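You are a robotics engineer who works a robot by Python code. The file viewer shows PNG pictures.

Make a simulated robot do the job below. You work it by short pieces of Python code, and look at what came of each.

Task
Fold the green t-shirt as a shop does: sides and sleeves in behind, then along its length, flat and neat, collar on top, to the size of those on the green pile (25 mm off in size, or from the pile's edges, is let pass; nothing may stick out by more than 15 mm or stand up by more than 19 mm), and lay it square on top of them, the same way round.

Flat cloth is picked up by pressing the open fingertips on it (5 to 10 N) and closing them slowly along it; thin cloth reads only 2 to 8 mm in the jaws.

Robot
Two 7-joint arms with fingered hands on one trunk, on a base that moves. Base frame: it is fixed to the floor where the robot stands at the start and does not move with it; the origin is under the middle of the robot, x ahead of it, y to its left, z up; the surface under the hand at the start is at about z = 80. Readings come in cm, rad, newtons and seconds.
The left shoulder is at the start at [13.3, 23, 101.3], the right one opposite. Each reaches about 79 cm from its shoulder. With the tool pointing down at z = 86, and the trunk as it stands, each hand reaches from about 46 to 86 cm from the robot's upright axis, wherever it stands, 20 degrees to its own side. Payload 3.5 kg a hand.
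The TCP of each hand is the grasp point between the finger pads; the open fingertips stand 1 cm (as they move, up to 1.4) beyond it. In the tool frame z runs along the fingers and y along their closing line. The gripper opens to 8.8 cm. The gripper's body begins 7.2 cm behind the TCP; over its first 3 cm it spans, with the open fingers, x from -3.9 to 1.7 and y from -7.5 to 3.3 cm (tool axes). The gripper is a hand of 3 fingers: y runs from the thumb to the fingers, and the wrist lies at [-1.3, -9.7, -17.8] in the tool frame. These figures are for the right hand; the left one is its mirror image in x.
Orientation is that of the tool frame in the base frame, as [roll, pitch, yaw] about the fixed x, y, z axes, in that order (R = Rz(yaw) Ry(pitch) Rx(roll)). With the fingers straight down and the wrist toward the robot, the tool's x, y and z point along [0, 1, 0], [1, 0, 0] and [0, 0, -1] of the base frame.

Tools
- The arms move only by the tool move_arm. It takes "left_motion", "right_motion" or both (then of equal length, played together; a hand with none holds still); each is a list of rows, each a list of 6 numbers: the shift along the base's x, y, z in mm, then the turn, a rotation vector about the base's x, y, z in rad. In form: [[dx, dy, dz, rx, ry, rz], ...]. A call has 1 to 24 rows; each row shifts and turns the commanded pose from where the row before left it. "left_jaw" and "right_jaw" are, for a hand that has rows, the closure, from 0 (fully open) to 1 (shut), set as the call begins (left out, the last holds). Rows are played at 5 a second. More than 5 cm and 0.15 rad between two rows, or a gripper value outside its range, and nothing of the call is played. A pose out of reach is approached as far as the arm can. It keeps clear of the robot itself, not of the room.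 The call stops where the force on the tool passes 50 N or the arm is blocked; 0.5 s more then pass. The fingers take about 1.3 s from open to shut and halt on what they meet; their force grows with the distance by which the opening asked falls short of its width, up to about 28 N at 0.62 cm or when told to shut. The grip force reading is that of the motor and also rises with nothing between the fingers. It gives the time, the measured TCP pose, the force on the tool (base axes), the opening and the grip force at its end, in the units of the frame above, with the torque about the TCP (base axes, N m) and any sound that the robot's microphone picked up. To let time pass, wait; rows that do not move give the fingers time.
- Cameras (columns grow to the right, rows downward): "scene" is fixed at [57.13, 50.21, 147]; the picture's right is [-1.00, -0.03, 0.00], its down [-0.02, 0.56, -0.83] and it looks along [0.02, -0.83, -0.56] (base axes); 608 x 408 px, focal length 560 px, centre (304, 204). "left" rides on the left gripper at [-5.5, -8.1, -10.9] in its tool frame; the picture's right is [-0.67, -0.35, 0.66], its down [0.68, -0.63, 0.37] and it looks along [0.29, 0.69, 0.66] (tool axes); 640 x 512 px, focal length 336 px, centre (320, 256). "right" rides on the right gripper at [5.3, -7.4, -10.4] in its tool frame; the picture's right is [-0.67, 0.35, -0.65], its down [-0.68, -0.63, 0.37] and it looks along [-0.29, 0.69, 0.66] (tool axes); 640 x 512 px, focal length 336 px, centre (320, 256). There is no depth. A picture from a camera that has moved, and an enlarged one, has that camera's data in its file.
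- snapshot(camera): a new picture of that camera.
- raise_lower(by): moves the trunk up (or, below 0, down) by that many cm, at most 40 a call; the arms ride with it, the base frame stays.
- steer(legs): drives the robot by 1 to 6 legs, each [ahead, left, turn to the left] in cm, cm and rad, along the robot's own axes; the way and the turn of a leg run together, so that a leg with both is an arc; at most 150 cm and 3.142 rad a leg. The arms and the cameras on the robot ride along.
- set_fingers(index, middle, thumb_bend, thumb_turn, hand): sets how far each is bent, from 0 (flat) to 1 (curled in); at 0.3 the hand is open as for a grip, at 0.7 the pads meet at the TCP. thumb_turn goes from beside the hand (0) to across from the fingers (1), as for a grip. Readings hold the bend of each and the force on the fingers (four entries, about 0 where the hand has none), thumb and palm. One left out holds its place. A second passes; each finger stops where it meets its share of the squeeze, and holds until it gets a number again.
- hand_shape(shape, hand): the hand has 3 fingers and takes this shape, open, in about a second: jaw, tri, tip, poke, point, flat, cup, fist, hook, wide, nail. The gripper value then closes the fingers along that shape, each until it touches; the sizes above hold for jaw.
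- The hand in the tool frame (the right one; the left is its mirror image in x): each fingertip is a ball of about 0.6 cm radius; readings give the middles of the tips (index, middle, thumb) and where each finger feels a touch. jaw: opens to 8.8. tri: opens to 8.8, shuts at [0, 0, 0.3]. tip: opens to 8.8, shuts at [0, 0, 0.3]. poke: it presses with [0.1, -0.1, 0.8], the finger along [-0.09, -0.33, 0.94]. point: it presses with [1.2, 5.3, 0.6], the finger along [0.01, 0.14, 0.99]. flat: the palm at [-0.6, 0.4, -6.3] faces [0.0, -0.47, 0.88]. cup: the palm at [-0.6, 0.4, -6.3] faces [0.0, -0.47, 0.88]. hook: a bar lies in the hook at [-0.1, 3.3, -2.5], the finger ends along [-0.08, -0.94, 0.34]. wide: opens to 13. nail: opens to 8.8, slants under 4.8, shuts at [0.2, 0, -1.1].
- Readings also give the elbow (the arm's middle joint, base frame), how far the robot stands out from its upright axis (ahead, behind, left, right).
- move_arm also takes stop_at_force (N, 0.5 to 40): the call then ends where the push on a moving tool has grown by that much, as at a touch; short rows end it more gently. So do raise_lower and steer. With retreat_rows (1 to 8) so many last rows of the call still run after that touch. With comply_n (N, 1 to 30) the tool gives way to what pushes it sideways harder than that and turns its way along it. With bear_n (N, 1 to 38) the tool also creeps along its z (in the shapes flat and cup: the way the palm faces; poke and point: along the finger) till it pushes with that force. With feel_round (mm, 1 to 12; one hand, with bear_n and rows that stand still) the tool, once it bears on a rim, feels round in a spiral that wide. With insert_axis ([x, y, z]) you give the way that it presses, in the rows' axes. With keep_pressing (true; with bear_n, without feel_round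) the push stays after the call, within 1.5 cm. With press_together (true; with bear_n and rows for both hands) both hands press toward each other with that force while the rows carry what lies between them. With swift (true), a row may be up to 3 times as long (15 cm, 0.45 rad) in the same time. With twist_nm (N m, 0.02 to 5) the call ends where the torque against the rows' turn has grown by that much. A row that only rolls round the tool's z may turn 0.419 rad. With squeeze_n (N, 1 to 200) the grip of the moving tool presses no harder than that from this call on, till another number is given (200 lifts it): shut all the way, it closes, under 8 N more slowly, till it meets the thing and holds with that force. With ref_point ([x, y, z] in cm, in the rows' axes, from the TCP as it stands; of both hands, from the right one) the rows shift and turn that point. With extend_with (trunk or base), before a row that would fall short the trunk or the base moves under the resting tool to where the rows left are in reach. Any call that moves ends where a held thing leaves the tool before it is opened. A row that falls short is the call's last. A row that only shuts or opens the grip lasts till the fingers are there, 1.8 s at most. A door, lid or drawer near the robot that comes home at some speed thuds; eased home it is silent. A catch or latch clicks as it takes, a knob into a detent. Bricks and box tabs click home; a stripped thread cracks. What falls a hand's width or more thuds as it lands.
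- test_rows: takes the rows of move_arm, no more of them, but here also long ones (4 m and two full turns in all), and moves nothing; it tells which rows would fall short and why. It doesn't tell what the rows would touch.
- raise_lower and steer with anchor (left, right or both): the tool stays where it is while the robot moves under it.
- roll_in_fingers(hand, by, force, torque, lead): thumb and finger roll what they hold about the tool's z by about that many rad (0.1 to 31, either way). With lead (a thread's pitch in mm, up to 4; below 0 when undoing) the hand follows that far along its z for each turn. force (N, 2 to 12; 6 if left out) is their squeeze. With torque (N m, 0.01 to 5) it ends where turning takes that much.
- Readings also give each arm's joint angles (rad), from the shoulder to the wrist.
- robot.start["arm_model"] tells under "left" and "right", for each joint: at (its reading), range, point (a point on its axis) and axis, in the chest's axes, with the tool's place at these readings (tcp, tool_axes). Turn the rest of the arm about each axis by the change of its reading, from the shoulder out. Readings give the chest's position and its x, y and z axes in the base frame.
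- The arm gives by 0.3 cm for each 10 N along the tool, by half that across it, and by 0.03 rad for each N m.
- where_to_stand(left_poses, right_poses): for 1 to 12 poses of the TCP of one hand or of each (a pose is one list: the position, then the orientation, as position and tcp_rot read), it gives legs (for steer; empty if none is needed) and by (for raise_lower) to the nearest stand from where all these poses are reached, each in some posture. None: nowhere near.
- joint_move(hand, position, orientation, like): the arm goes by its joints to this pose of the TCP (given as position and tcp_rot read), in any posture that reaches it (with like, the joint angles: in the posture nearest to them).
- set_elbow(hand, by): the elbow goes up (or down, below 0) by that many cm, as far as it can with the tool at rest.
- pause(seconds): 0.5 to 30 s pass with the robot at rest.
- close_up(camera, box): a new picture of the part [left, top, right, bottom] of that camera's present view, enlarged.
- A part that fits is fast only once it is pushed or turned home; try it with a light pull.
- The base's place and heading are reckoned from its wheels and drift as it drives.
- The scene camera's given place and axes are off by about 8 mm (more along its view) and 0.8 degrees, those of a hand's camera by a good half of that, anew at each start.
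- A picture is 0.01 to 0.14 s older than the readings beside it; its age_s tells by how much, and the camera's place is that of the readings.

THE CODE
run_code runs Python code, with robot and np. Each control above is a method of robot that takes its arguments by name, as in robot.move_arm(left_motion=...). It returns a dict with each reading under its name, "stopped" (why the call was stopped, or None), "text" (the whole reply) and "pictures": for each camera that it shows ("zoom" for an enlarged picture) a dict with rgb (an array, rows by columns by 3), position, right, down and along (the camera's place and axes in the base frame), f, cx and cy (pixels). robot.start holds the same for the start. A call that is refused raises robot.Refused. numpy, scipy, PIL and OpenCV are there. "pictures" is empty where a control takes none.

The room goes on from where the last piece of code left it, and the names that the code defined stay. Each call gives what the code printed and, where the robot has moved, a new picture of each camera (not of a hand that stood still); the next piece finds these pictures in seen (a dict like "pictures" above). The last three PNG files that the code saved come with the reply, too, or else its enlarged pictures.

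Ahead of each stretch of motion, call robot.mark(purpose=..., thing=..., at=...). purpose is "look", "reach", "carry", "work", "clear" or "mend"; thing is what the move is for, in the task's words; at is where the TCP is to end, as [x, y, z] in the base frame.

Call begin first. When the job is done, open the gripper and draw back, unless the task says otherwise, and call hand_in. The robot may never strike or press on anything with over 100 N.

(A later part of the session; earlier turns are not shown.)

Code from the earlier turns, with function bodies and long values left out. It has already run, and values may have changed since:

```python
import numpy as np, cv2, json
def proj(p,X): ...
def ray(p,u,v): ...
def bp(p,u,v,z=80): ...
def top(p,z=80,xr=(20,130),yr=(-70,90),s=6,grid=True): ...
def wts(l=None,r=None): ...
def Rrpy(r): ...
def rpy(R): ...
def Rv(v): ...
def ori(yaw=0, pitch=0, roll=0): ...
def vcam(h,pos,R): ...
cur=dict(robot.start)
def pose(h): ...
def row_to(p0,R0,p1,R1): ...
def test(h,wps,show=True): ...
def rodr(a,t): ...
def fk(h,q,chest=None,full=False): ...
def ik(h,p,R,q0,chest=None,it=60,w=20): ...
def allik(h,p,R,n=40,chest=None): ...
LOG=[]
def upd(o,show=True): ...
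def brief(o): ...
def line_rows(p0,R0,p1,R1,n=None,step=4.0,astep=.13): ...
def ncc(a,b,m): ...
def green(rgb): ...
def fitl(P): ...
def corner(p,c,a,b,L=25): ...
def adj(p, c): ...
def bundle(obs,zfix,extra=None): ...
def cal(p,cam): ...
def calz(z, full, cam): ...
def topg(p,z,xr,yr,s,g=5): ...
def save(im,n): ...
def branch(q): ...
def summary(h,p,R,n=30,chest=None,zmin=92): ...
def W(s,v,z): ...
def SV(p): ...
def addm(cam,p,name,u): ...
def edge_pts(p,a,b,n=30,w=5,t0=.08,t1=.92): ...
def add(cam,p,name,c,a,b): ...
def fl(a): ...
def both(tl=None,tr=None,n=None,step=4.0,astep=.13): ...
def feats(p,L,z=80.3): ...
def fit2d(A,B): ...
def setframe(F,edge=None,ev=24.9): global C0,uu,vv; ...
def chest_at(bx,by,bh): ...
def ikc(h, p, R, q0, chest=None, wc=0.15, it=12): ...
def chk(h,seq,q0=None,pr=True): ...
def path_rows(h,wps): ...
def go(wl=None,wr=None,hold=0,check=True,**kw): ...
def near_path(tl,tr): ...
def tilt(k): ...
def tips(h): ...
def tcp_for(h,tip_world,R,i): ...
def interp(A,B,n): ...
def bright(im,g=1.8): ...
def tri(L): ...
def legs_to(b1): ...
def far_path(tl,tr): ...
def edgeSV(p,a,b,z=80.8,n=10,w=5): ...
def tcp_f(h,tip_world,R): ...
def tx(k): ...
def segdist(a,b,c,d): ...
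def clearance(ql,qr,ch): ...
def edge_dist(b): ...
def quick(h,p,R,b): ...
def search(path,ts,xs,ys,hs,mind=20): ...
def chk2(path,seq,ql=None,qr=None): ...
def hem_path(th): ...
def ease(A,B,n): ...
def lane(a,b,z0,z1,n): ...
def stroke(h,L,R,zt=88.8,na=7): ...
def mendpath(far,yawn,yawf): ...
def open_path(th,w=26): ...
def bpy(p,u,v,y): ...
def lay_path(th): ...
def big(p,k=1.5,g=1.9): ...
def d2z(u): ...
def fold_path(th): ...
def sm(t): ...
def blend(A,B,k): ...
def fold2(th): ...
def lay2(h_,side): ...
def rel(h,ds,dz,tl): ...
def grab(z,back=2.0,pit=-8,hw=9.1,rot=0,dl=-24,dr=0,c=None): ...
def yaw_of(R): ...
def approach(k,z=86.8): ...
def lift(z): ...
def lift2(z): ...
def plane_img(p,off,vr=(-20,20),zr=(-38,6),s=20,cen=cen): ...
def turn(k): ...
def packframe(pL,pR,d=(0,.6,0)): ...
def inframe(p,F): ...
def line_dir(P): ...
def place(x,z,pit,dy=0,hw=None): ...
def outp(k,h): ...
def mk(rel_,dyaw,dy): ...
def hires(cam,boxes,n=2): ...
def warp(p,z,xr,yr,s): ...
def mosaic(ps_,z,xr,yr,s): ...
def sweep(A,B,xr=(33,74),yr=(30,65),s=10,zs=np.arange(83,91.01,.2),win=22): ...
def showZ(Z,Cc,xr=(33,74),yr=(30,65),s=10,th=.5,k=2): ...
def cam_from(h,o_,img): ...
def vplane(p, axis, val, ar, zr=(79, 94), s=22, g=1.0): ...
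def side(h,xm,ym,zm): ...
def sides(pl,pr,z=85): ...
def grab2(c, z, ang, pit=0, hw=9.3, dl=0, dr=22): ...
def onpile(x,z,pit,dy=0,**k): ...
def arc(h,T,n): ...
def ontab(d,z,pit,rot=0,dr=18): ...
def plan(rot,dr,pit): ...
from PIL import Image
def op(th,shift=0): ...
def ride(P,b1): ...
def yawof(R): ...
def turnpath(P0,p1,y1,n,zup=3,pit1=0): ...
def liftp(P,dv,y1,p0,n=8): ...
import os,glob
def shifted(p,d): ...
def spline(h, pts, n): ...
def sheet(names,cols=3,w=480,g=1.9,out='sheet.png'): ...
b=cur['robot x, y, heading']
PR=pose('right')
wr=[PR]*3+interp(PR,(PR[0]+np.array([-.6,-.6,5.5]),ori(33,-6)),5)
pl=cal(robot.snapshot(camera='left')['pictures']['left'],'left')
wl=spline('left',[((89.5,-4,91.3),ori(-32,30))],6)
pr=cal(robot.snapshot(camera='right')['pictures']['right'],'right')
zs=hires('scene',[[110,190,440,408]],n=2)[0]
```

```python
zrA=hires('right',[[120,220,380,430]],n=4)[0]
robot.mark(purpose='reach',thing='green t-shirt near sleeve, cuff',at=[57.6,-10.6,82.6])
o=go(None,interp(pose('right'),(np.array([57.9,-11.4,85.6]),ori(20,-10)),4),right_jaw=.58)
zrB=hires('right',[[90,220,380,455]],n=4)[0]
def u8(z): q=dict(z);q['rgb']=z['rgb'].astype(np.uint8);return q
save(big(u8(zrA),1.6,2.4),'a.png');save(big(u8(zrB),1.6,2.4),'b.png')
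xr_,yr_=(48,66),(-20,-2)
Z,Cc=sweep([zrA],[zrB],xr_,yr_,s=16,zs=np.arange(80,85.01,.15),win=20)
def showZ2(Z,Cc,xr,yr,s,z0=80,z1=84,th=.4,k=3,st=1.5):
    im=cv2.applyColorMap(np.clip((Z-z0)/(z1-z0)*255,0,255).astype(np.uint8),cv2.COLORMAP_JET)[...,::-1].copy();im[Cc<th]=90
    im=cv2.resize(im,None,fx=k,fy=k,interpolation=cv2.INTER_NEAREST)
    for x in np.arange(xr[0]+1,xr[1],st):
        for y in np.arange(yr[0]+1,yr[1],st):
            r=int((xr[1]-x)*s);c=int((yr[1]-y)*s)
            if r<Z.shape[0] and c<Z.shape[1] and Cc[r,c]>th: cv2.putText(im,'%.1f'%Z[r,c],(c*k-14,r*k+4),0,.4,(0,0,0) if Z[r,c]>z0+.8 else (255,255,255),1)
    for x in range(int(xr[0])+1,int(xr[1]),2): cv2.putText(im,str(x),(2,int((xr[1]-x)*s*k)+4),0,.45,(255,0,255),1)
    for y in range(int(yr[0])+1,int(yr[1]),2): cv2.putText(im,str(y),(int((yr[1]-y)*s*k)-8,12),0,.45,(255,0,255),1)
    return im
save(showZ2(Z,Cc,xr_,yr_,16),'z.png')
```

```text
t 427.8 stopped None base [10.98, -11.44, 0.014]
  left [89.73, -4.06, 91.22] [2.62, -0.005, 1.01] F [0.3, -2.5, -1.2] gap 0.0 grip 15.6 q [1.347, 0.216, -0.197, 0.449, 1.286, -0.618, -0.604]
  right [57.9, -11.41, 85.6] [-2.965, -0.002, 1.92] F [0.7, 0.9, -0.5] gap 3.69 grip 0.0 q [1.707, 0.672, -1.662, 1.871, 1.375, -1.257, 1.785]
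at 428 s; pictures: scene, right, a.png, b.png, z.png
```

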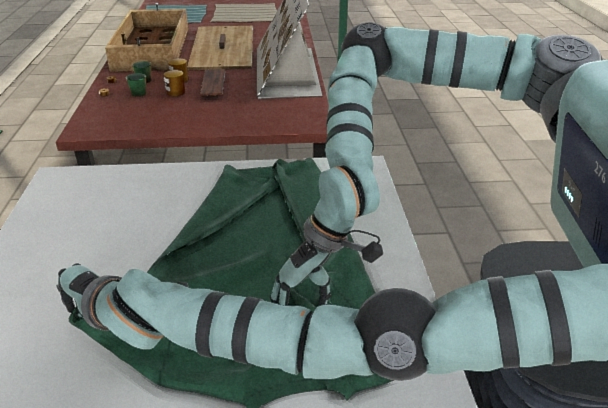

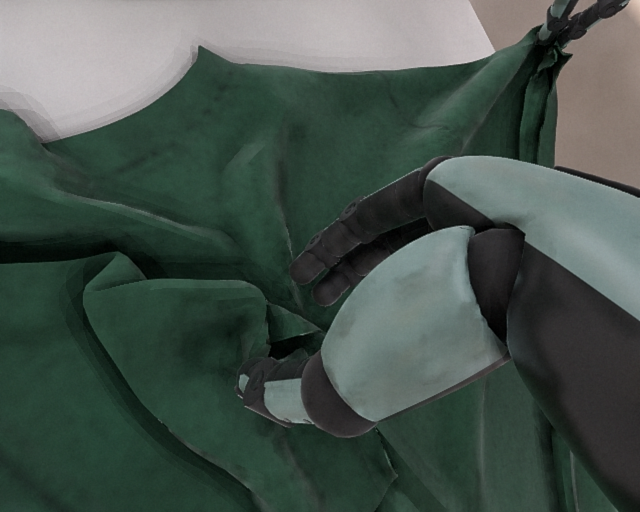

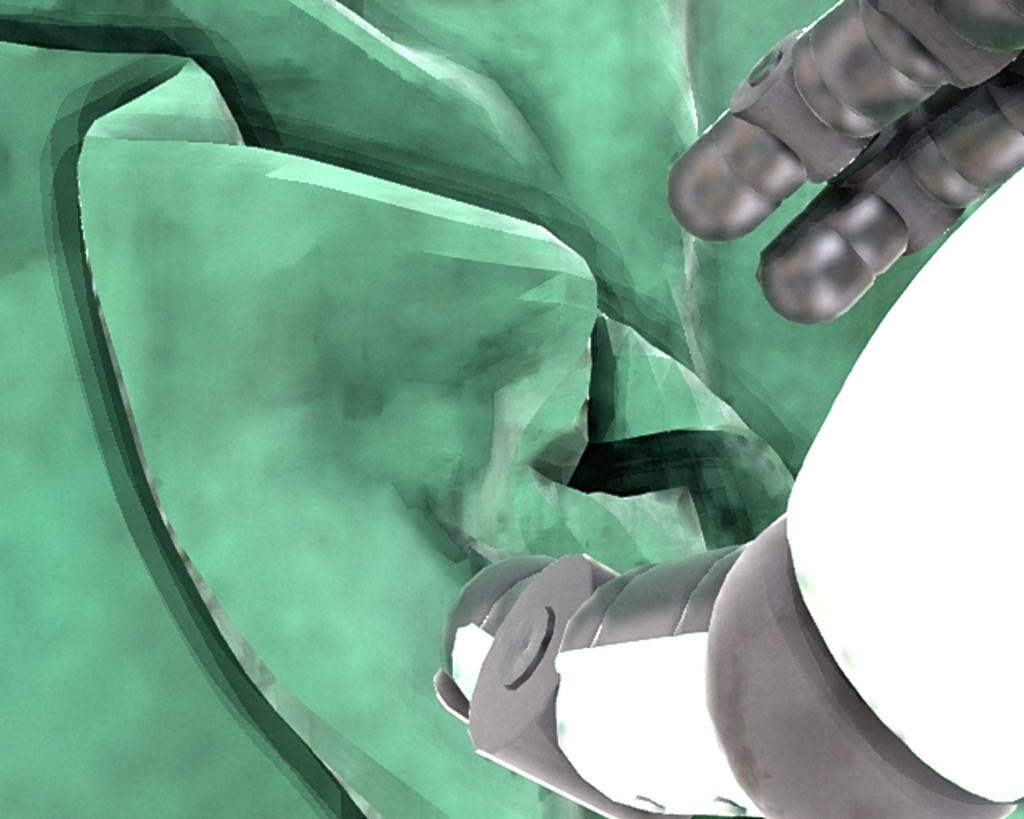

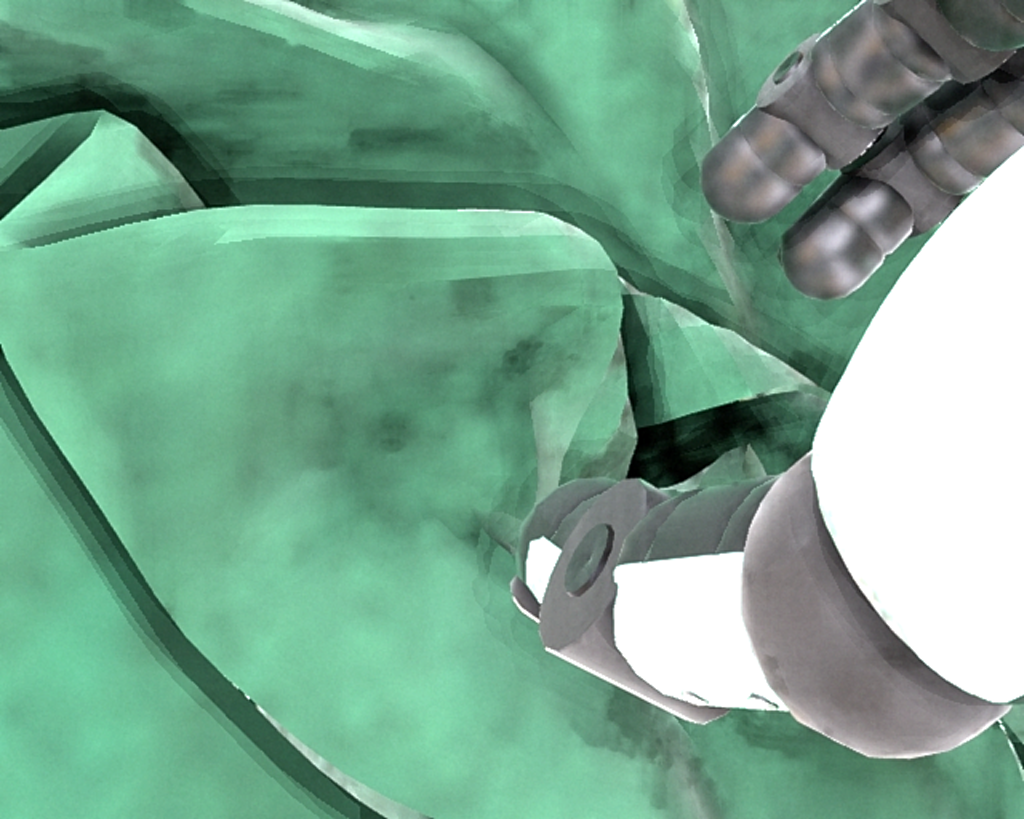

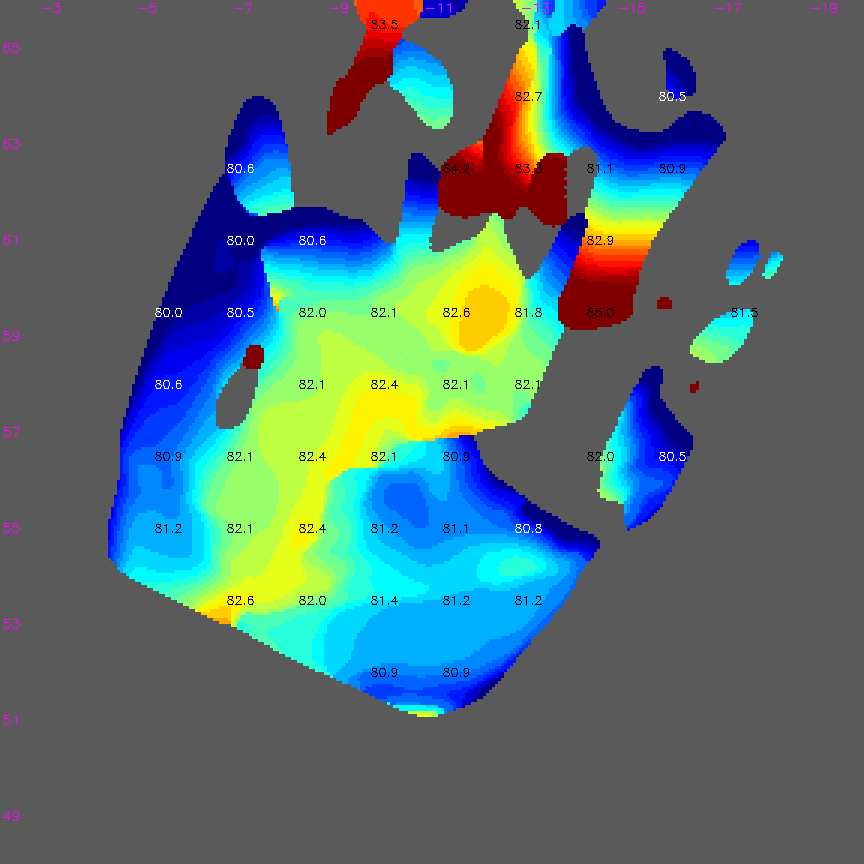

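```python
print([bp(zrB,u/1.6,v/1.6,82.1).round(1).tolist() for u,v in[(545,213),(600,245),(622,290),(637,440),(380,208),(735,332)]])
print(tri([(zrA,(600/1.6,314/1.6)),(zrB,(622/1.6,283/1.6))]),tri([(zrA,(188/1.6,58/1.6)),(zrB,(103/1.6,111/1.6))]))
im=big(u8(zrB),1.6,2.4).copy()
T=(np.array([58.2,-10.0,82.3]),ori(38,-2))
for x in np.array(cur['right_fingertips'])@T[1].T+T[0]:
    print(x.round(1));q=(proj(zrB,x)[0]*1.6).astype(int);cv2.circle(im,tuple(q),30,(255,0,0),2)
save(im,'b.png')
```

```text
[[58.5, -8.7, 82.1], [58.9, -9.5, 82.1], [58.9, -10.1, 82.1], [58.0, -11.9, 82.1], [56.6, -7.6, 82.1], [60.1, -11.5, 82.1]]
(array([ 59.22953368, -10.1250884 ,  81.56833142]), [0.01, 0.01]) (array([54.65763404, -5.13043354, 81.22431065]), [0.04, 0.04])
[59.8 -8.1 81.9]
[60.7 -9.2 81.9]
[ 56.3 -11.6  82.2]
at 428 s; pictures: b.png
```

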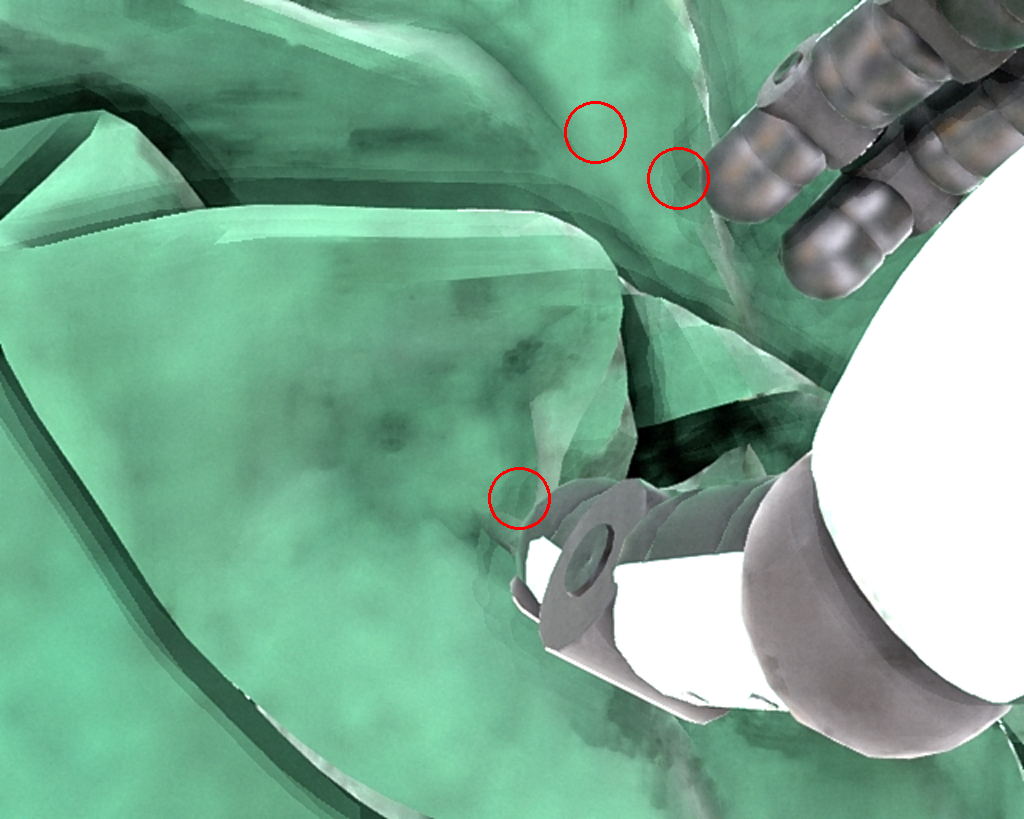

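```python
T=(np.array([58.2,-10.5,82.05]),ori(38,2))
o=go(None,ease(pose('right'),T,5));print(tips('right').round(2))
d=np.array([np.cos(np.radians(38)),np.sin(np.radians(38))]);PR=pose('right')
wr=[(PR[0]+np.r_[-d*.7*min(1,k/8),-.2*min(1,k/8)],PR[1]) for k in range(1,11)]
o=go(None,wr,right_jaw=1,squeeze_n=7.5,check=False)
robot.mark(purpose='mend',thing='green t-shirt: pull the upper back flat by the near sleeve',at=[38,-9,93])
PR=pose('right');wr=[PR]+interp(PR,(PR[0]+np.array([-1.2,0,3.2]),ori(36,0)),3)
o=go(None,wr,right_jaw=1,squeeze_n=16);print(cur['right_fingertips'])
pr=cal(robot.snapshot(camera='right')['pictures']['right'],'right');save(big(pr,1.6,2.2),'r.png')
zs=hires('scene',[[250,240,370,320]],n=2)[0];save(big(u8(zs),1.6,2.2),'zs.png')
```

```text
t 429.1 stopped None base [10.98, -11.44, 0.014]
  left [89.72, -4.09, 91.23] [2.62, -0.005, 1.01] F [0.6, -2.5, -1.1] gap 0.0 grip 16.0 q [1.344, 0.218, -0.201, 0.459, 1.279, -0.621, -0.59]
  right [58.26, -10.5, 82.08] [3.11, 0.005, 2.23] F [-0.1, 0.3, -0.2] gap 3.69 grip 0.1 q [1.548, 0.712, -1.669, 1.915, 0.908, -1.012, 1.59]
[[ 59.89  -8.58  81.89]
 [ 60.75  -9.73  81.86]
 [ 56.32 -12.05  81.82]]
t 431.3 stopped None base [10.98, -11.44, 0.014]
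  left [89.7, -4.07, 91.23] [2.62, -0.005, 1.01] F [0.9, -2.4, -1.4] gap 0.0 grip 16.3 q [1.344, 0.218, -0.201, 0.459, 1.279, -0.62, -0.592]
  right [57.67, -10.86, 81.87] [3.11, 0.003, 2.229] F [0.1, -0.3, -0.1] gap 0.0 grip 7.2 q [1.534, 0.724, -1.669, 1.939, 0.892, -1.026, 1.606]
t 432.8 stopped None base [10.98, -11.44, 0.014]
  left [89.7, -4.07, 91.22] [2.62, -0.005, 1.01] F [1.0, -2.3, -1.4] gap 0.0 grip 15.9 q [1.344, 0.218, -0.201, 0.459, 1.279, -0.62, -0.592]
  right [56.44, -10.99, 85.06] [3.142, 0.003, 2.203] F [0.4, 0.4, -1.0] gap 0.0 grip 15.8 q [1.613, 0.752, -1.649, 2.019, 1.025, -1.112, 1.648]
[[0.59, 0.03, 0.35], [-1.08, 0.1, 0.38], [-0.32, -0.78, 0.28]]
at 433 s; pictures: scene, right, r.png, zs.png
```

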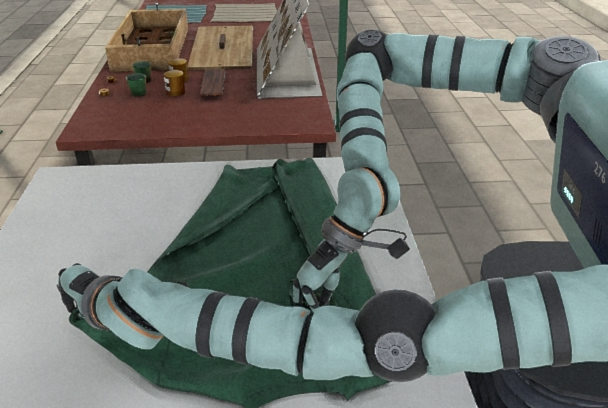

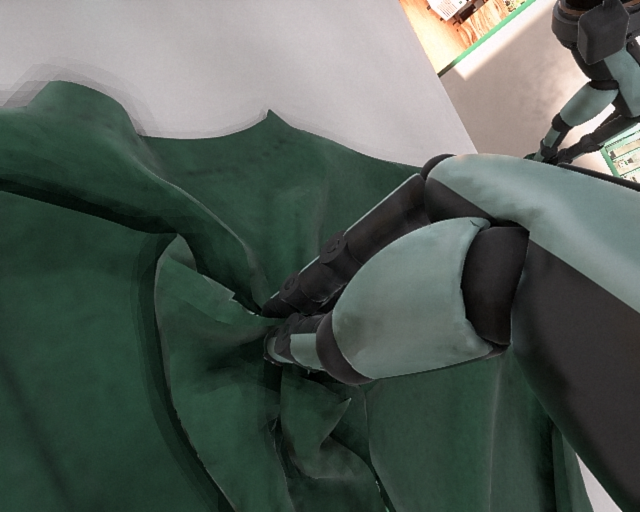

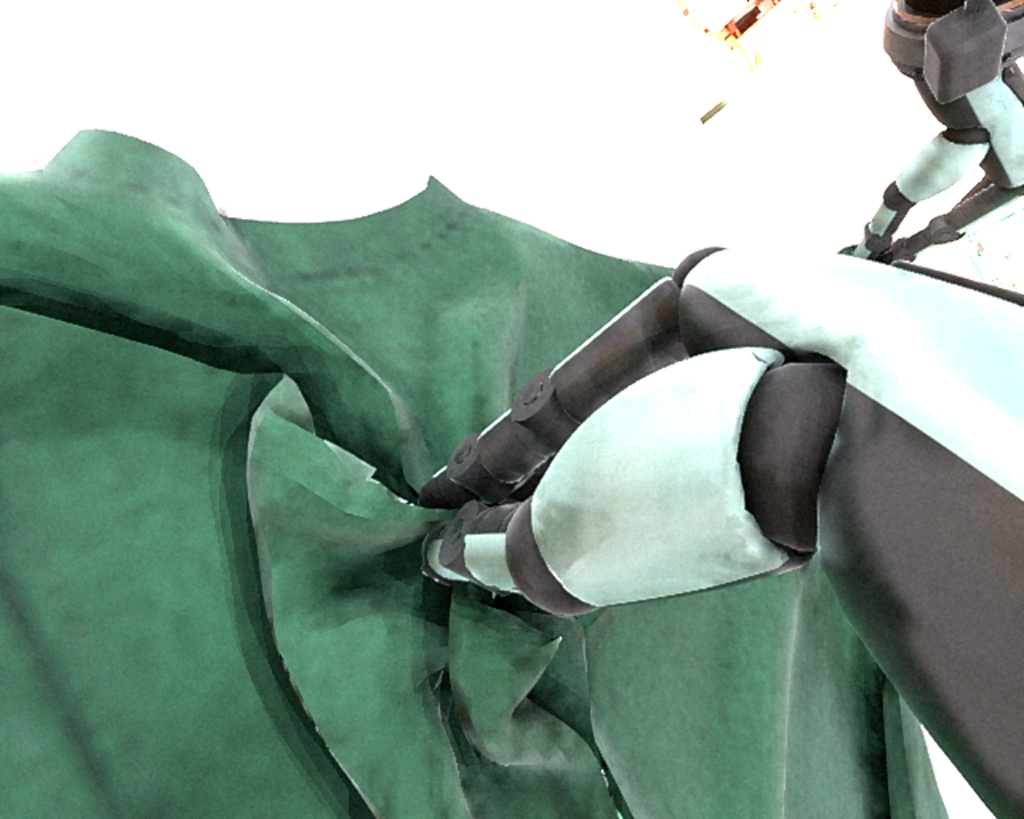

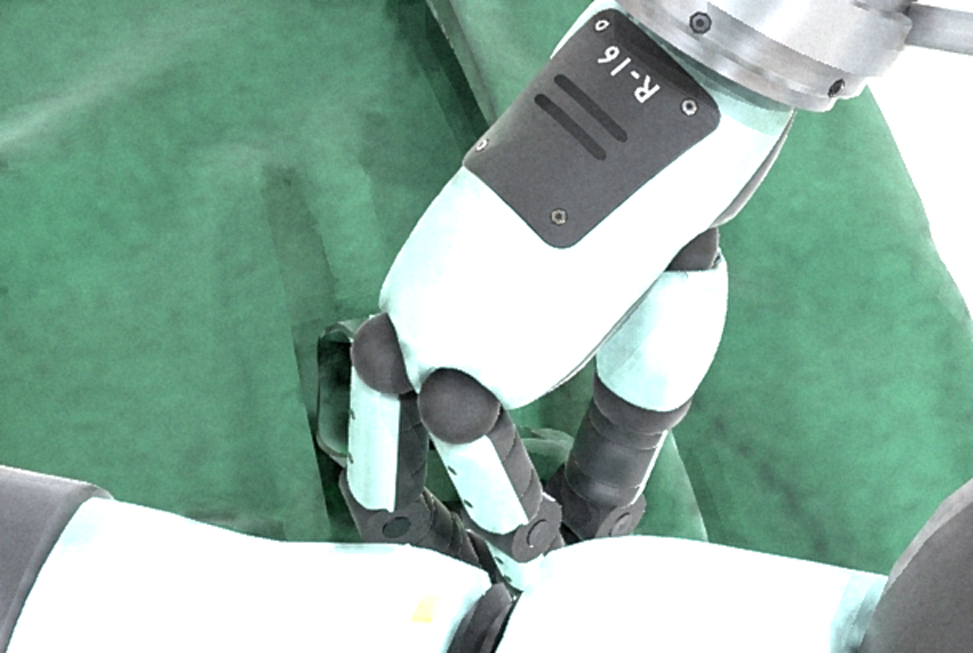

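```python
for tgt,yw,pt in [((38,-9,96),30,-45),((38,-9,96),10,-50),((40,-9,97),30,-40),((36,-9,95),20,-60)]:
    wr=spline('right',[((52,-10.5,93),ori((36+yw)/2,pt*.3)),((45,-9.5,97.5),ori(yw,pt*.7)),(tgt,ori(yw,pt))],14)
    t=robot.test_rows(right_motion=path_rows('right',wr))['text'];print(tgt,yw,pt,t[:400])
    chk2(None,[(dict(left=pose('left'),right=wr[i]),b) for i in(4,9,13)])
```

```text
(38, -9, 96) 30 -45 every row is in reach
right fingertips at the last pose, as now bent (base frame): [[37.5, -8.5, 95.8], [38.4, -9.9, 95.6], [37.5, -9.6, 96.3]]
 [ 1.097e+01 -1.142e+01  1.000e-02] L err 0.0 m 0.29 [ 1.4  0.2 -0.2  0.3  1.4 -0.6 -0.7] ez 105 | R err 0.0 m 0.47 [ 1.8  0.7 -1.5  2.   1.6 -1.3  1.6] ez 119 | clear 20
 [ 1.097e+01 -1.142e+01  1.000e-02] L err 0.0 m 0.29 [ 1.4  0.2 -0.2  0.3  1.4 -0.6 -0.7] ez 106 | R err 0.0 m 0.53 [ 2.   0.6 -1.5  2.   2.2 -1.5  1.7] ez 123 | clear 18
 [ 1.097e+01 -1.142e+01  1.000e-02] L err 0.0 m 0.29 [ 1.4  0.2 -0.2  0.3  1.4 -0.6 -0.7] ez 106 | R err 0.0 m 0.50 [ 1.9  0.5 -1.5  2.   2.4 -1.6  1.8] ez 122 | clear 18
(38, -9, 96) 10 -50 every row is in reach
right fingertips at the last pose, as now bent (base frame): [[37.6, -8.4, 95.8], [38.0, -10.0, 95.6], [37.3, -9.3, 96.4]]
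 [ 1.097e+01 -1.142e+01  1.000e-02] L err 0.0 m 0.29 [ 1.4  0.2 -0.2  0.3  1.4 -0.6 -0.7] ez 105 | R err 0.0 m 0.48 [ 1.8  0.7 -1.5  2.   1.7 -1.4  1.8] ez 119 | clear 20
 [ 1.097e+01 -1.142e+01  1.000e-02] L err 0.0 m 0.29 [ 1.4  0.2 -0.2  0.3  1.4 -0.6 -0.7] ez 106 | R err 0.0 m 0.55 [ 2.   0.7 -1.5  2.   2.2 -1.6  2. ] ez 123 | clear 19
 [ 1.097e+01 -1.142e+01  1.000e-02] L err 0.0 m 0.29 [ 1.4  0.2 -0.2  0.3  1.4 -0.6 -0.7] ez 106 | R err 0.0 m 0.44 [ 1.9  0.6 -1.5  2.   2.4 -1.6  2. ] ez 120 | clear 19
(40, -9, 97) 30 -40 every row is in reach
right fingertips at the last pose, as now bent (base frame): [[39.5, -8.5, 96.8], [40.4, -9.9, 96.6], [39.4, -9.6, 97.3]]
 [ 1.097e+01 -1.142e+01  1.000e-02] L err 0.0 m 0.29 [ 1.4  0.2 -0.2  0.3  1.4 -0.6 -0.7] ez 105 | R err 0.0 m 0.45 [ 1.8  0.8 -1.5  2.1  1.5 -1.3  1.6] ez 118 | clear 20
 [ 1.097e+01 -1.142e+01  1.000e-02] L err 0.0 m 0.29 [ 1.4  0.2 -0.2  0.3  1.4 -0.6 -0.7] ez 106 | R err 0.0 m 0.47 [ 1.9  0.7 -1.5  2.   2.  -1.5  1.7] ez 123 | clear 19
 [ 1.097e+01 -1.142e+01  1.000e-02] L err 0.0 m 0.29 [ 1.4  0.2 -0.2  0.3  1.4 -0.6 -0.7] ez 106 | R err 0.0 m 0.51 [ 2.   0.6 -1.5  2.   2.3 -1.6  1.8] ez 123 | clear 18
(36, -9, 95) 20 -60 every row is in reach
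right fingertips at the last pose, as now bent (base frame): [[35.5, -8.4, 94.8], [36.1, -10.0, 94.6], [35.4, -9.4, 95.5]]
 [ 1.097e+01 -1.142e+01  1.000e-02] L err 0.0 m 0.29 [ 1.4  0.2 -0.2  0.3  1.4 -0.6 -0.7] ez 105 | R err 0.0 m 0.54 [ 1.9  0.7 -1.6  2.   1.8 -1.4  1.6] ez 121 | clear 19
 [ 1.097e+01 -1.142e+01  1.000e-02] L err 0.0 m 0.29 [ 1.4  0.2 -0.2  0.3  1.4 -0.6 -0.7] ez 106 | R err 0.0 m 0.43 [ 1.9  0.6 -1.5  1.8  2.4 -1.7  1.8] ez 122 | clear 18
 [ 1.097e+01 -1.142e+01  1.000e-02] L err 0.0 m 0.29 [ 1.4  0.2 -0.2  0.3  1.4 -0.6 -0.7] ez 106 | R err 0.0 m 0.30 [ 1.8  0.5 -1.5  1.9  2.6 -1.7  1.9] ez 117 | clear 17
at 433 s; pictures: scene
```

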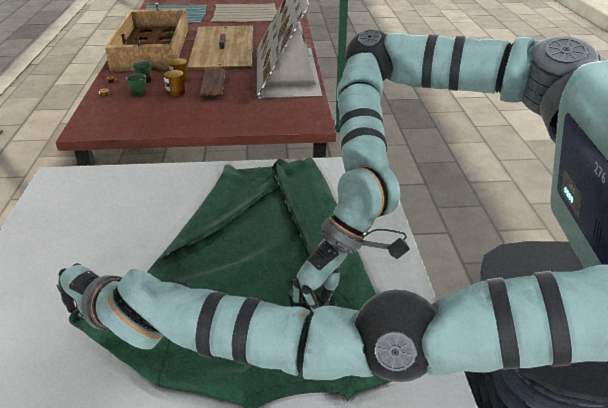

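```python
c0=[bp(pr,u/1.6,v/1.6,80.5).round(1).tolist() for u,v in[(431,177),(225,217),(90,130)]];print(c0)
o=go(None,spline('right',[((53.5,-10.5,90),ori(34,-9))],4))
pr=cal(robot.snapshot(camera='right')['pictures']['right'],'right');im=big(pr,1.6,2.2).copy()
for x in c0: cv2.circle(im,tuple((proj(pr,np.array(x))[0]*1.6).astype(int)),6,(255,0,0),2)
save(im,'r.png')
```

```text
[[63.9, 4.1, 80.5], [54.5, 0.4, 80.5], [51.6, 2.6, 80.5]]
t 434.1 stopped None base [10.98, -11.44, 0.014]
  left [89.69, -4.06, 91.23] [2.62, -0.005, 1.01] F [1.4, -2.3, -1.4] gap 0.0 grip 16.0 q [1.344, 0.218, -0.201, 0.459, 1.279, -0.62, -0.592]
  right [53.49, -10.38, 90.04] [-2.986, -0.002, 2.162] F [1.1, 0.4, -1.1] gap 0.0 grip 16.0 q [1.803, 0.738, -1.635, 2.054, 1.415, -1.215, 1.649]
at 434 s; pictures: scene, right, r.png
```

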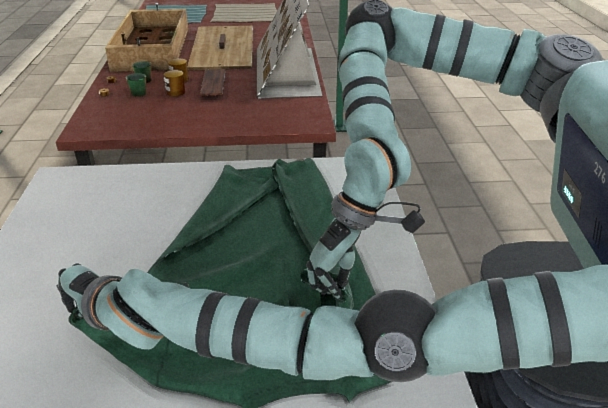

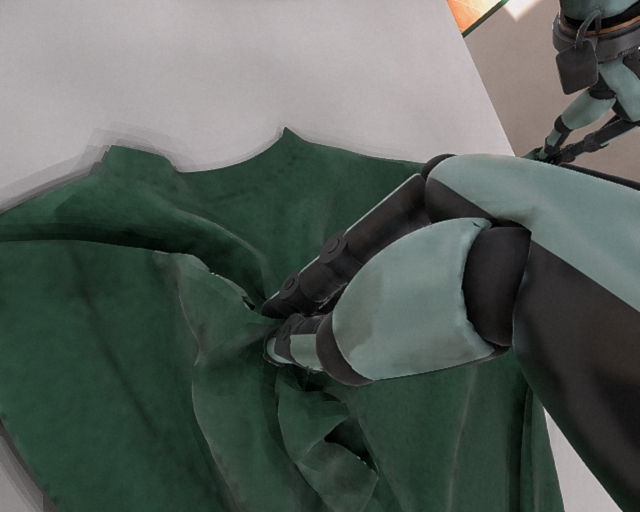

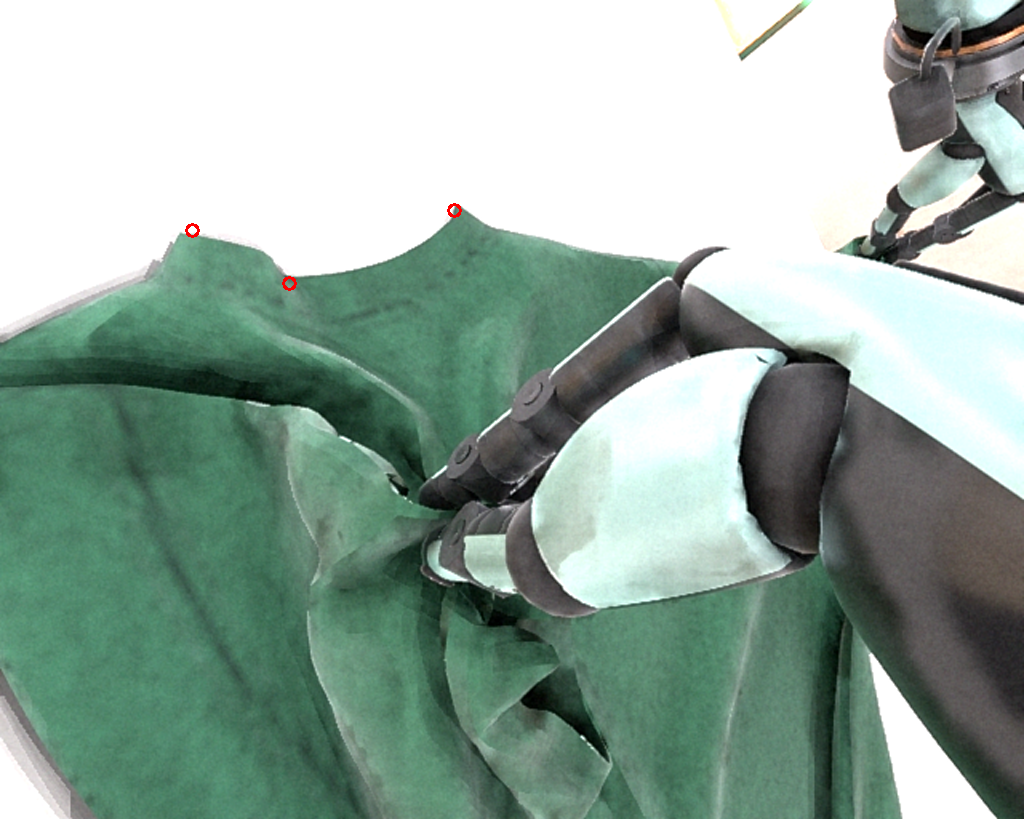

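```python
wr=spline('right',[((48,-9,97),ori(30,-24)),((42,-7.5,100.5),ori(26,-40)),((36.5,-6.5,100),ori(22,-55))],12)
o=go(None,wr)
pr=cal(robot.snapshot(camera='right')['pictures']['right'],'right');save(big(pr,1.6,2.2),'r.png')
zs=hires('scene',[[170,190,480,408]],n=2)[0];save(big(u8(zs),1.8,2.0),'zs.png')
```

```text
t 438.1 stopped None base [10.98, -11.44, 0.014]
  left [89.71, -4.03, 91.23] [2.62, -0.005, 1.01] F [1.2, -1.9, -1.6] gap 0.0 grip 16.3 q [1.344, 0.218, -0.201, 0.459, 1.279, -0.62, -0.592]
  right [36.53, -6.52, 100.0] [-2.182, -0.003, 1.952] F [0.5, 0.7, -1.5] gap 0.0 grip 16.3 q [2.152, 0.473, -1.599, 1.852, 2.712, -1.534, 1.696]
at 439 s; pictures: scene, right, r.png, zs.png
```

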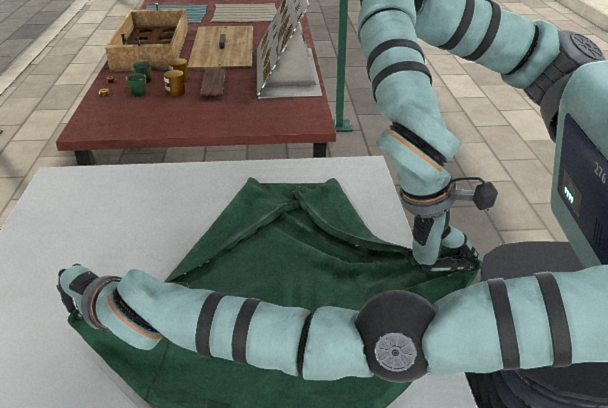

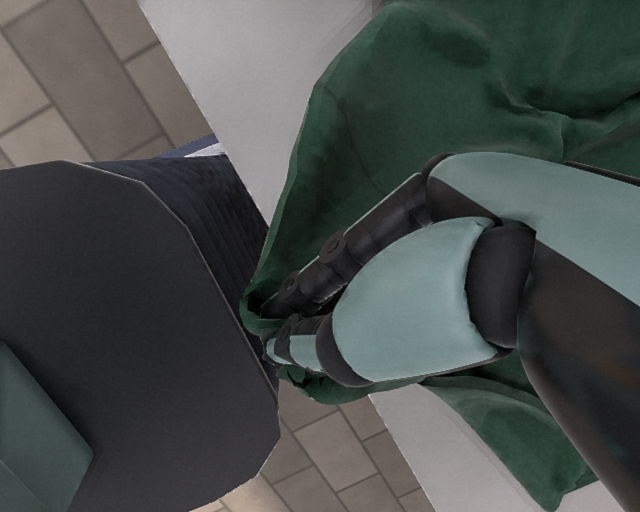

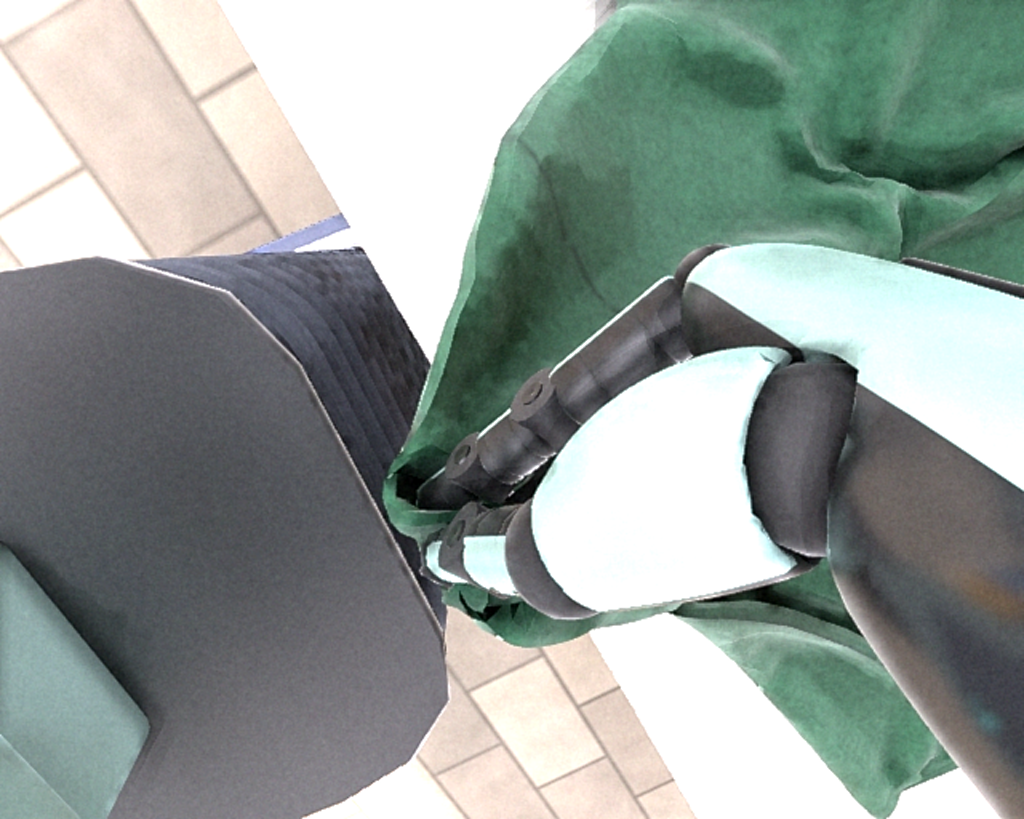

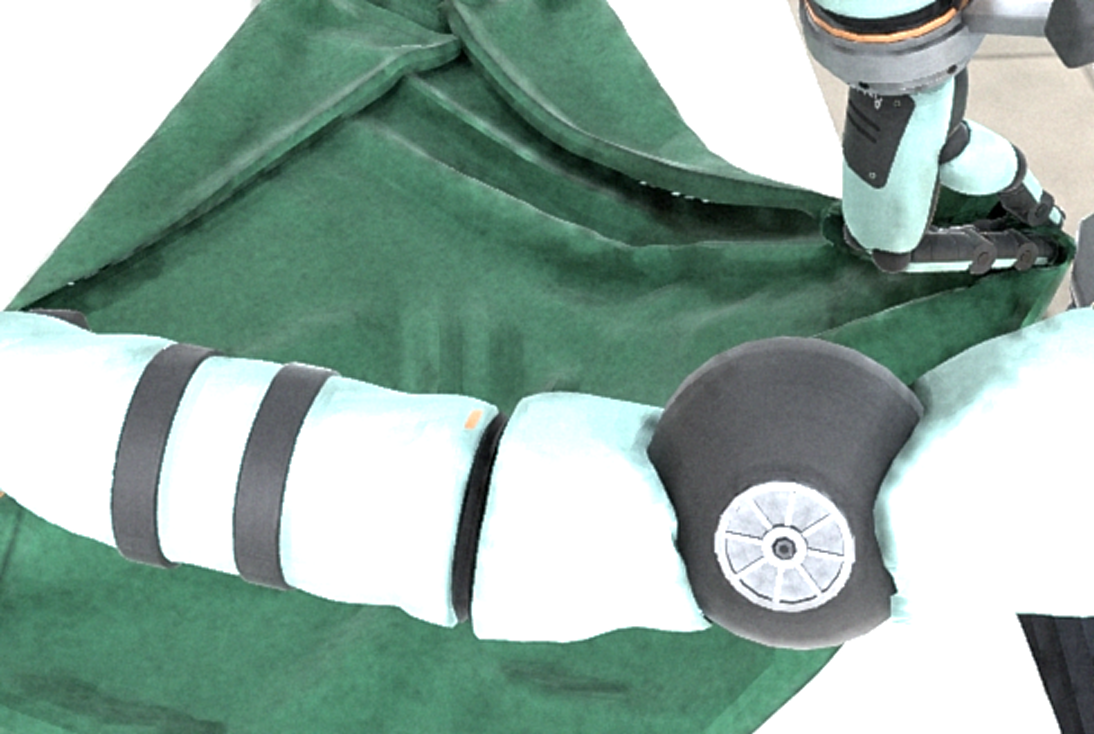

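```python
ps=cal(robot.snapshot(camera='scene')['pictures']['scene'],'scene');pl=cal(robot.snapshot(camera='left')['pictures']['left'],'left')
so=np.array([-1.55,-.1,0]);a=bright(topg(shifted(ps,so),80.8,(30,100),(-65,20),9),1.9);b_=bright(topg(pr,80.8,(30,100),(-65,20),9),2.1)
save(a,'a.png');save(b_,'b.png');save(big(pl,1.5,2.1),'l.png')
```

```text
at 439 s; pictures: a.png, b.png, l.png
```

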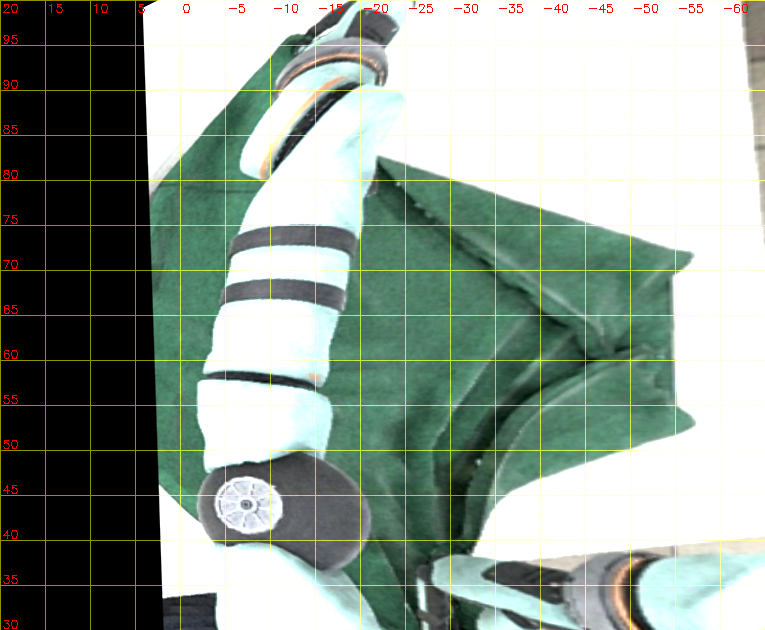

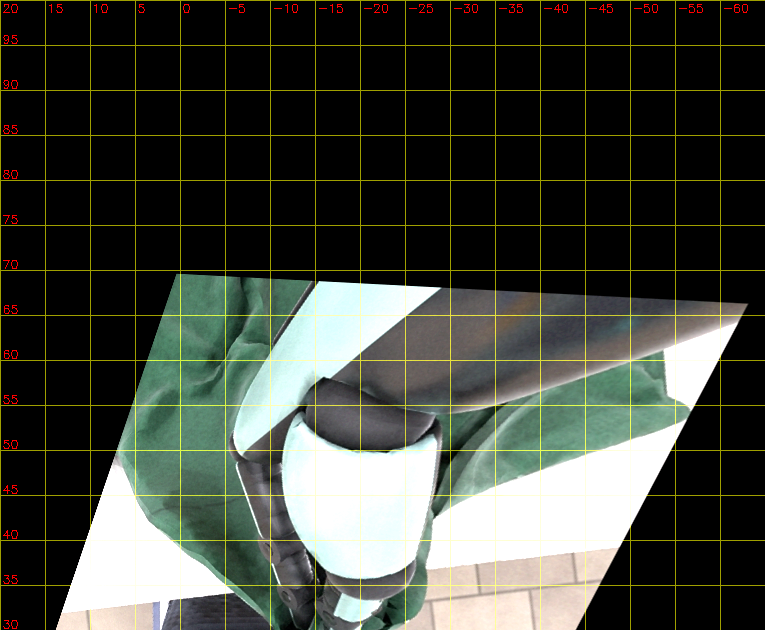

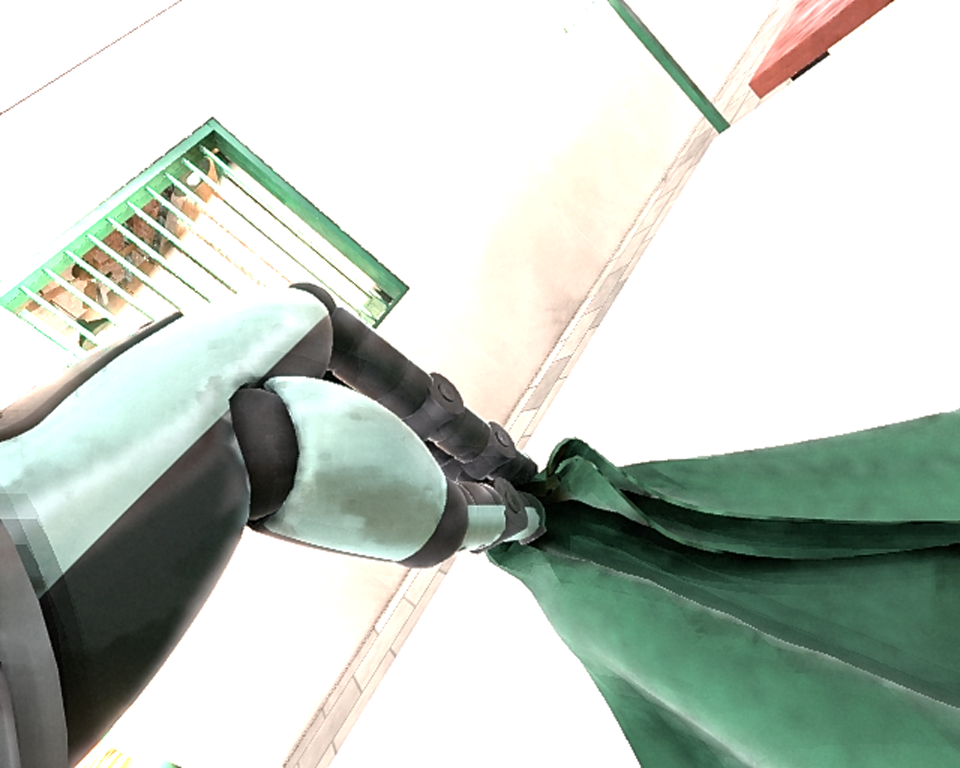

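```python
fs=sorted(glob.glob('pics/*_scene.png'))
sel=[f for f in fs if int(f[5:8])<160][1:][:28]
ims=[]
for f in sel:
    im=np.array(Image.open(f).convert('RGB'))[90:408,90:510];im=cv2.resize(bright(im,1.5),(350,265));cv2.putText(im,f[5:8],(3,14),0,.5,(255,0,0),1);ims.append(im)
while len(ims)%4: ims.append(np.zeros_like(ims[0]))
save(np.vstack([np.hstack(ims[i:i+4]) for i in range(0,16,4)]),'sheet.png');save(np.vstack([np.hstack(ims[i:i+4]) for i in range(16,len(ims),4)]),'sheet2.png')
for i,o in enumerate(LOG[:34]):
    if 'left_position' in o: print(i,round(o['time_s'],1),np.round(o['robot x, y, heading'],2),np.round(o['left_position'],1),np.round(np.degrees(o['left_tcp_rot'])),o['left_finger_gap'],'|',np.round(o['right_position'],1),np.round(np.degrees(o['right_tcp_rot'])),o['right_finger_gap'])
```

```text
0 2.0 [0.41 0.   0.  ] [ 45.2  12.5 123. ] [-180.   -0.   90.] 8.78 | [ 45.9 -26.9 124.3] [-180.   -0.   90.] 8.76
1 3.5 [0.41 0.   0.  ] [ 44.9  22.  121.1] [-171.  -29.  106.] 8.78 | [ 45.8 -26.9 124.4] [180.  -0.  90.] 8.76
2 7.9 [0.41 0.   0.  ] [ 44.8  22.  121.2] [-171.  -29.  105.] 8.78 | [ 45.9 -35.8  90. ] [-180.    0.   98.] 8.78
3 10.9 [0.41 0.   0.  ] [52.4 14.2 88.1] [-180.   -0.   56.] 4.43 | [ 45.9 -35.8  90. ] [-180.    0.   98.] 8.78
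4 12.2 [0.41 0.   0.  ] [52.9 13.9 82.3] [-180.    0.   56.] 4.43 | [ 46.7 -35.5  82.2] [180.   0.  98.] 3.65
5 13.9 [0.41 0.   0.  ] [52.9 14.  81.1] [180.   0.  56.] 4.45 | [ 46.7 -35.4  81.2] [180.   0.  98.] 4.48
6 16.2 [0.41 0.   0.  ] [53.  13.9 81.2] [180.   0.  56.] 0.0 | [ 46.7 -35.4  81.3] [180.   0.  98.] 0.0
7 18.0 [0.41 0.   0.  ] [52.9 13.9 83.8] [-180.    0.   56.] 0.0 | [ 46.6 -35.4  83.9] [180.   0.  98.] 0.0
8 20.4 [-18.37  -0.76  -0.  ] [34.6 12.7 83.7] [-180.    0.   56.] 0.0 | [ 28.1 -36.6  83.9] [180.   0.  98.] 0.0
9 23.3 [-18.35  -0.76  -0.  ] [41.1 13.  87.2] [-169.    1.   86.] 0.0 | [ 44.7 -35.3  96.6] [-169.   -0.   96.] 0.0
10 27.9 [-0.94 -0.58  0.15] [41.3 13.2 87.2] [-169.    1.   86.] 0.0 | [ 45.1 -35.1  96.6] [-169.   -0.   97.] 0.0
11 30.6 [-0.95 -0.59  0.15] [47.7 13.4 82.3] [-159.  -15.  128.] 0.0 | [ 61.5 -34.2  82.5] [-155.   -1.   96.] 0.0
12 33.1 [-0.95 -0.59  0.15] [49.  14.9 83. ] [-170.   -8.  130.] 4.41 | [ 63.5 -34.1  83.3] [-167.   -1.   96.] 4.45
13 36.4 [-0.95 -0.59  0.15] [56.1 15.1 96. ] [-180.   -0.  110.] 4.41 | [ 71.6 -25.7  86.1] [170.  -0. 105.] 4.45
14 41.1 [-0.95 -0.59  0.15] [56.1 15.  96.1] [-180.   -0.  110.] 4.41 | [ 72.5 -32.8  87.5] [178.   0. 109.] 4.45
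15 43.2 [17.67 -3.82  0.15] [74.7 11.5 96.1] [-180.    0.  110.] 4.41 | [ 91.  -36.3  87.5] [178.   0. 109.] 4.45
16 44.6 [17.65 -3.82  0.15] [76.8 16.9 86. ] [-180.    0.  134.] 3.84 | [ 92.7 -31.4  86.1] [-180.   -0.   86.] 3.7
17 45.8 [17.65 -3.82  0.15] [77.2 16.  82. ] [180.  -0. 134.] 3.84 | [ 93.3 -30.8  81.9] [-180.    0.   86.] 3.7
18 47.3 [17.65 -3.82  0.15] [77.2 16.1 81.1] [180.  -0. 134.] 3.82 | [ 93.3 -30.8  81.2] [180.   0.  86.] 3.74
19 49.4 [17.65 -3.82  0.15] [77.2 16.1 81.1] [180.  -0. 134.] 1.41 | [ 93.3 -30.7  81.4] [180.   0.  86.] 0.0
20 50.8 [17.65 -3.82  0.15] [76.6 16.  83.8] [180.  -0. 134.] 0.0 | [ 92.7 -30.9  84.1] [-180.    0.   86.] 0.0
21 53.5 [17.65 -3.82  0.15] [71.2 15.4 86.6] [170.   1. 103.] 0.0 | [ 76.1 -32.3  96.8] [171.   0.  96.] 0.0
22 57.0 [ 5.47 -4.58  0.1 ] [71.5 15.2 86.5] [169.   1. 103.] 0.0 | [ 76.1 -32.5  96.8] [171.   0.  96.] 0.0
23 59.6 [ 5.48 -4.58  0.1 ] [65.5 14.7 82.4] [160. -15.  61.] 0.0 | [ 59.  -33.8  82.9] [158.   4. 105.] 0.0
24 62.2 [ 5.48 -4.58  0.1 ] [61.6 17.5 87.3] [177.  -2.  58.] 4.03 | [ 53.4 -34.3  87.6] [-180.   -0.  106.] 3.8
25 68.5 [ 5.48 -4.58  0.1 ] [55.3 18.2 87.6] [-172.   -0.   72.] 4.03 | [ 47.5 -34.9  88.3] [-170.    0.  104.] 3.82
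26 70.6 [11.83  0.66  0.27] [55.4 18.3 87.7] [-172.   -0.   73.] 4.03 | [ 58.3 -22.6  88.3] [-170.    0.  114.] 3.82
27 74.5 [11.81  0.64  0.27] [46.2 14.7 86.4] [177.   0.   5.] 4.33 | [65.  16.4 86.5] [-179.    0. -175.] 4.31
28 76.2 [11.81  0.64  0.27] [46.4 15.1 82.3] [177.   0.   5.] 4.33 | [65.4 17.3 82.1] [-178.   -0. -175.] 4.31
29 77.9 [11.81  0.64  0.27] [46.3 15.  81.2] [177.  -0.   5.] 4.37 | [65.3 17.3 81.2] [-178.   -0. -175.] 4.43
30 80.7 [11.81  0.65  0.27] [46.6 12.9 81.3] [177.  -0.   5.] 0.0 | [65.5 15.2 81.3] [-178.   -0. -175.] 0.0
31 82.6 [11.81  0.64  0.27] [46.6 12.6 84.4] [177.  -0.   5.] 0.0 | [65.5 14.8 84.2] [-178.   -0. -175.] 0.0
32 84.6 [11.81  0.64  0.27] [47.7  0.9 98.8] [-176.    0.    6.] 0.0 | [66.6  3.2 98.8] [ 176.    0. -175.] 0.0
33 87.1 [11.81  0.64  0.27] [ 49.2 -15.7 107.2] [-169.    0.    5.] 0.0 | [ 68.2 -13.4 107.2] [ 171.    0. -174.] 0.0
at 439 s; pictures: sheet.png, sheet2.png
```

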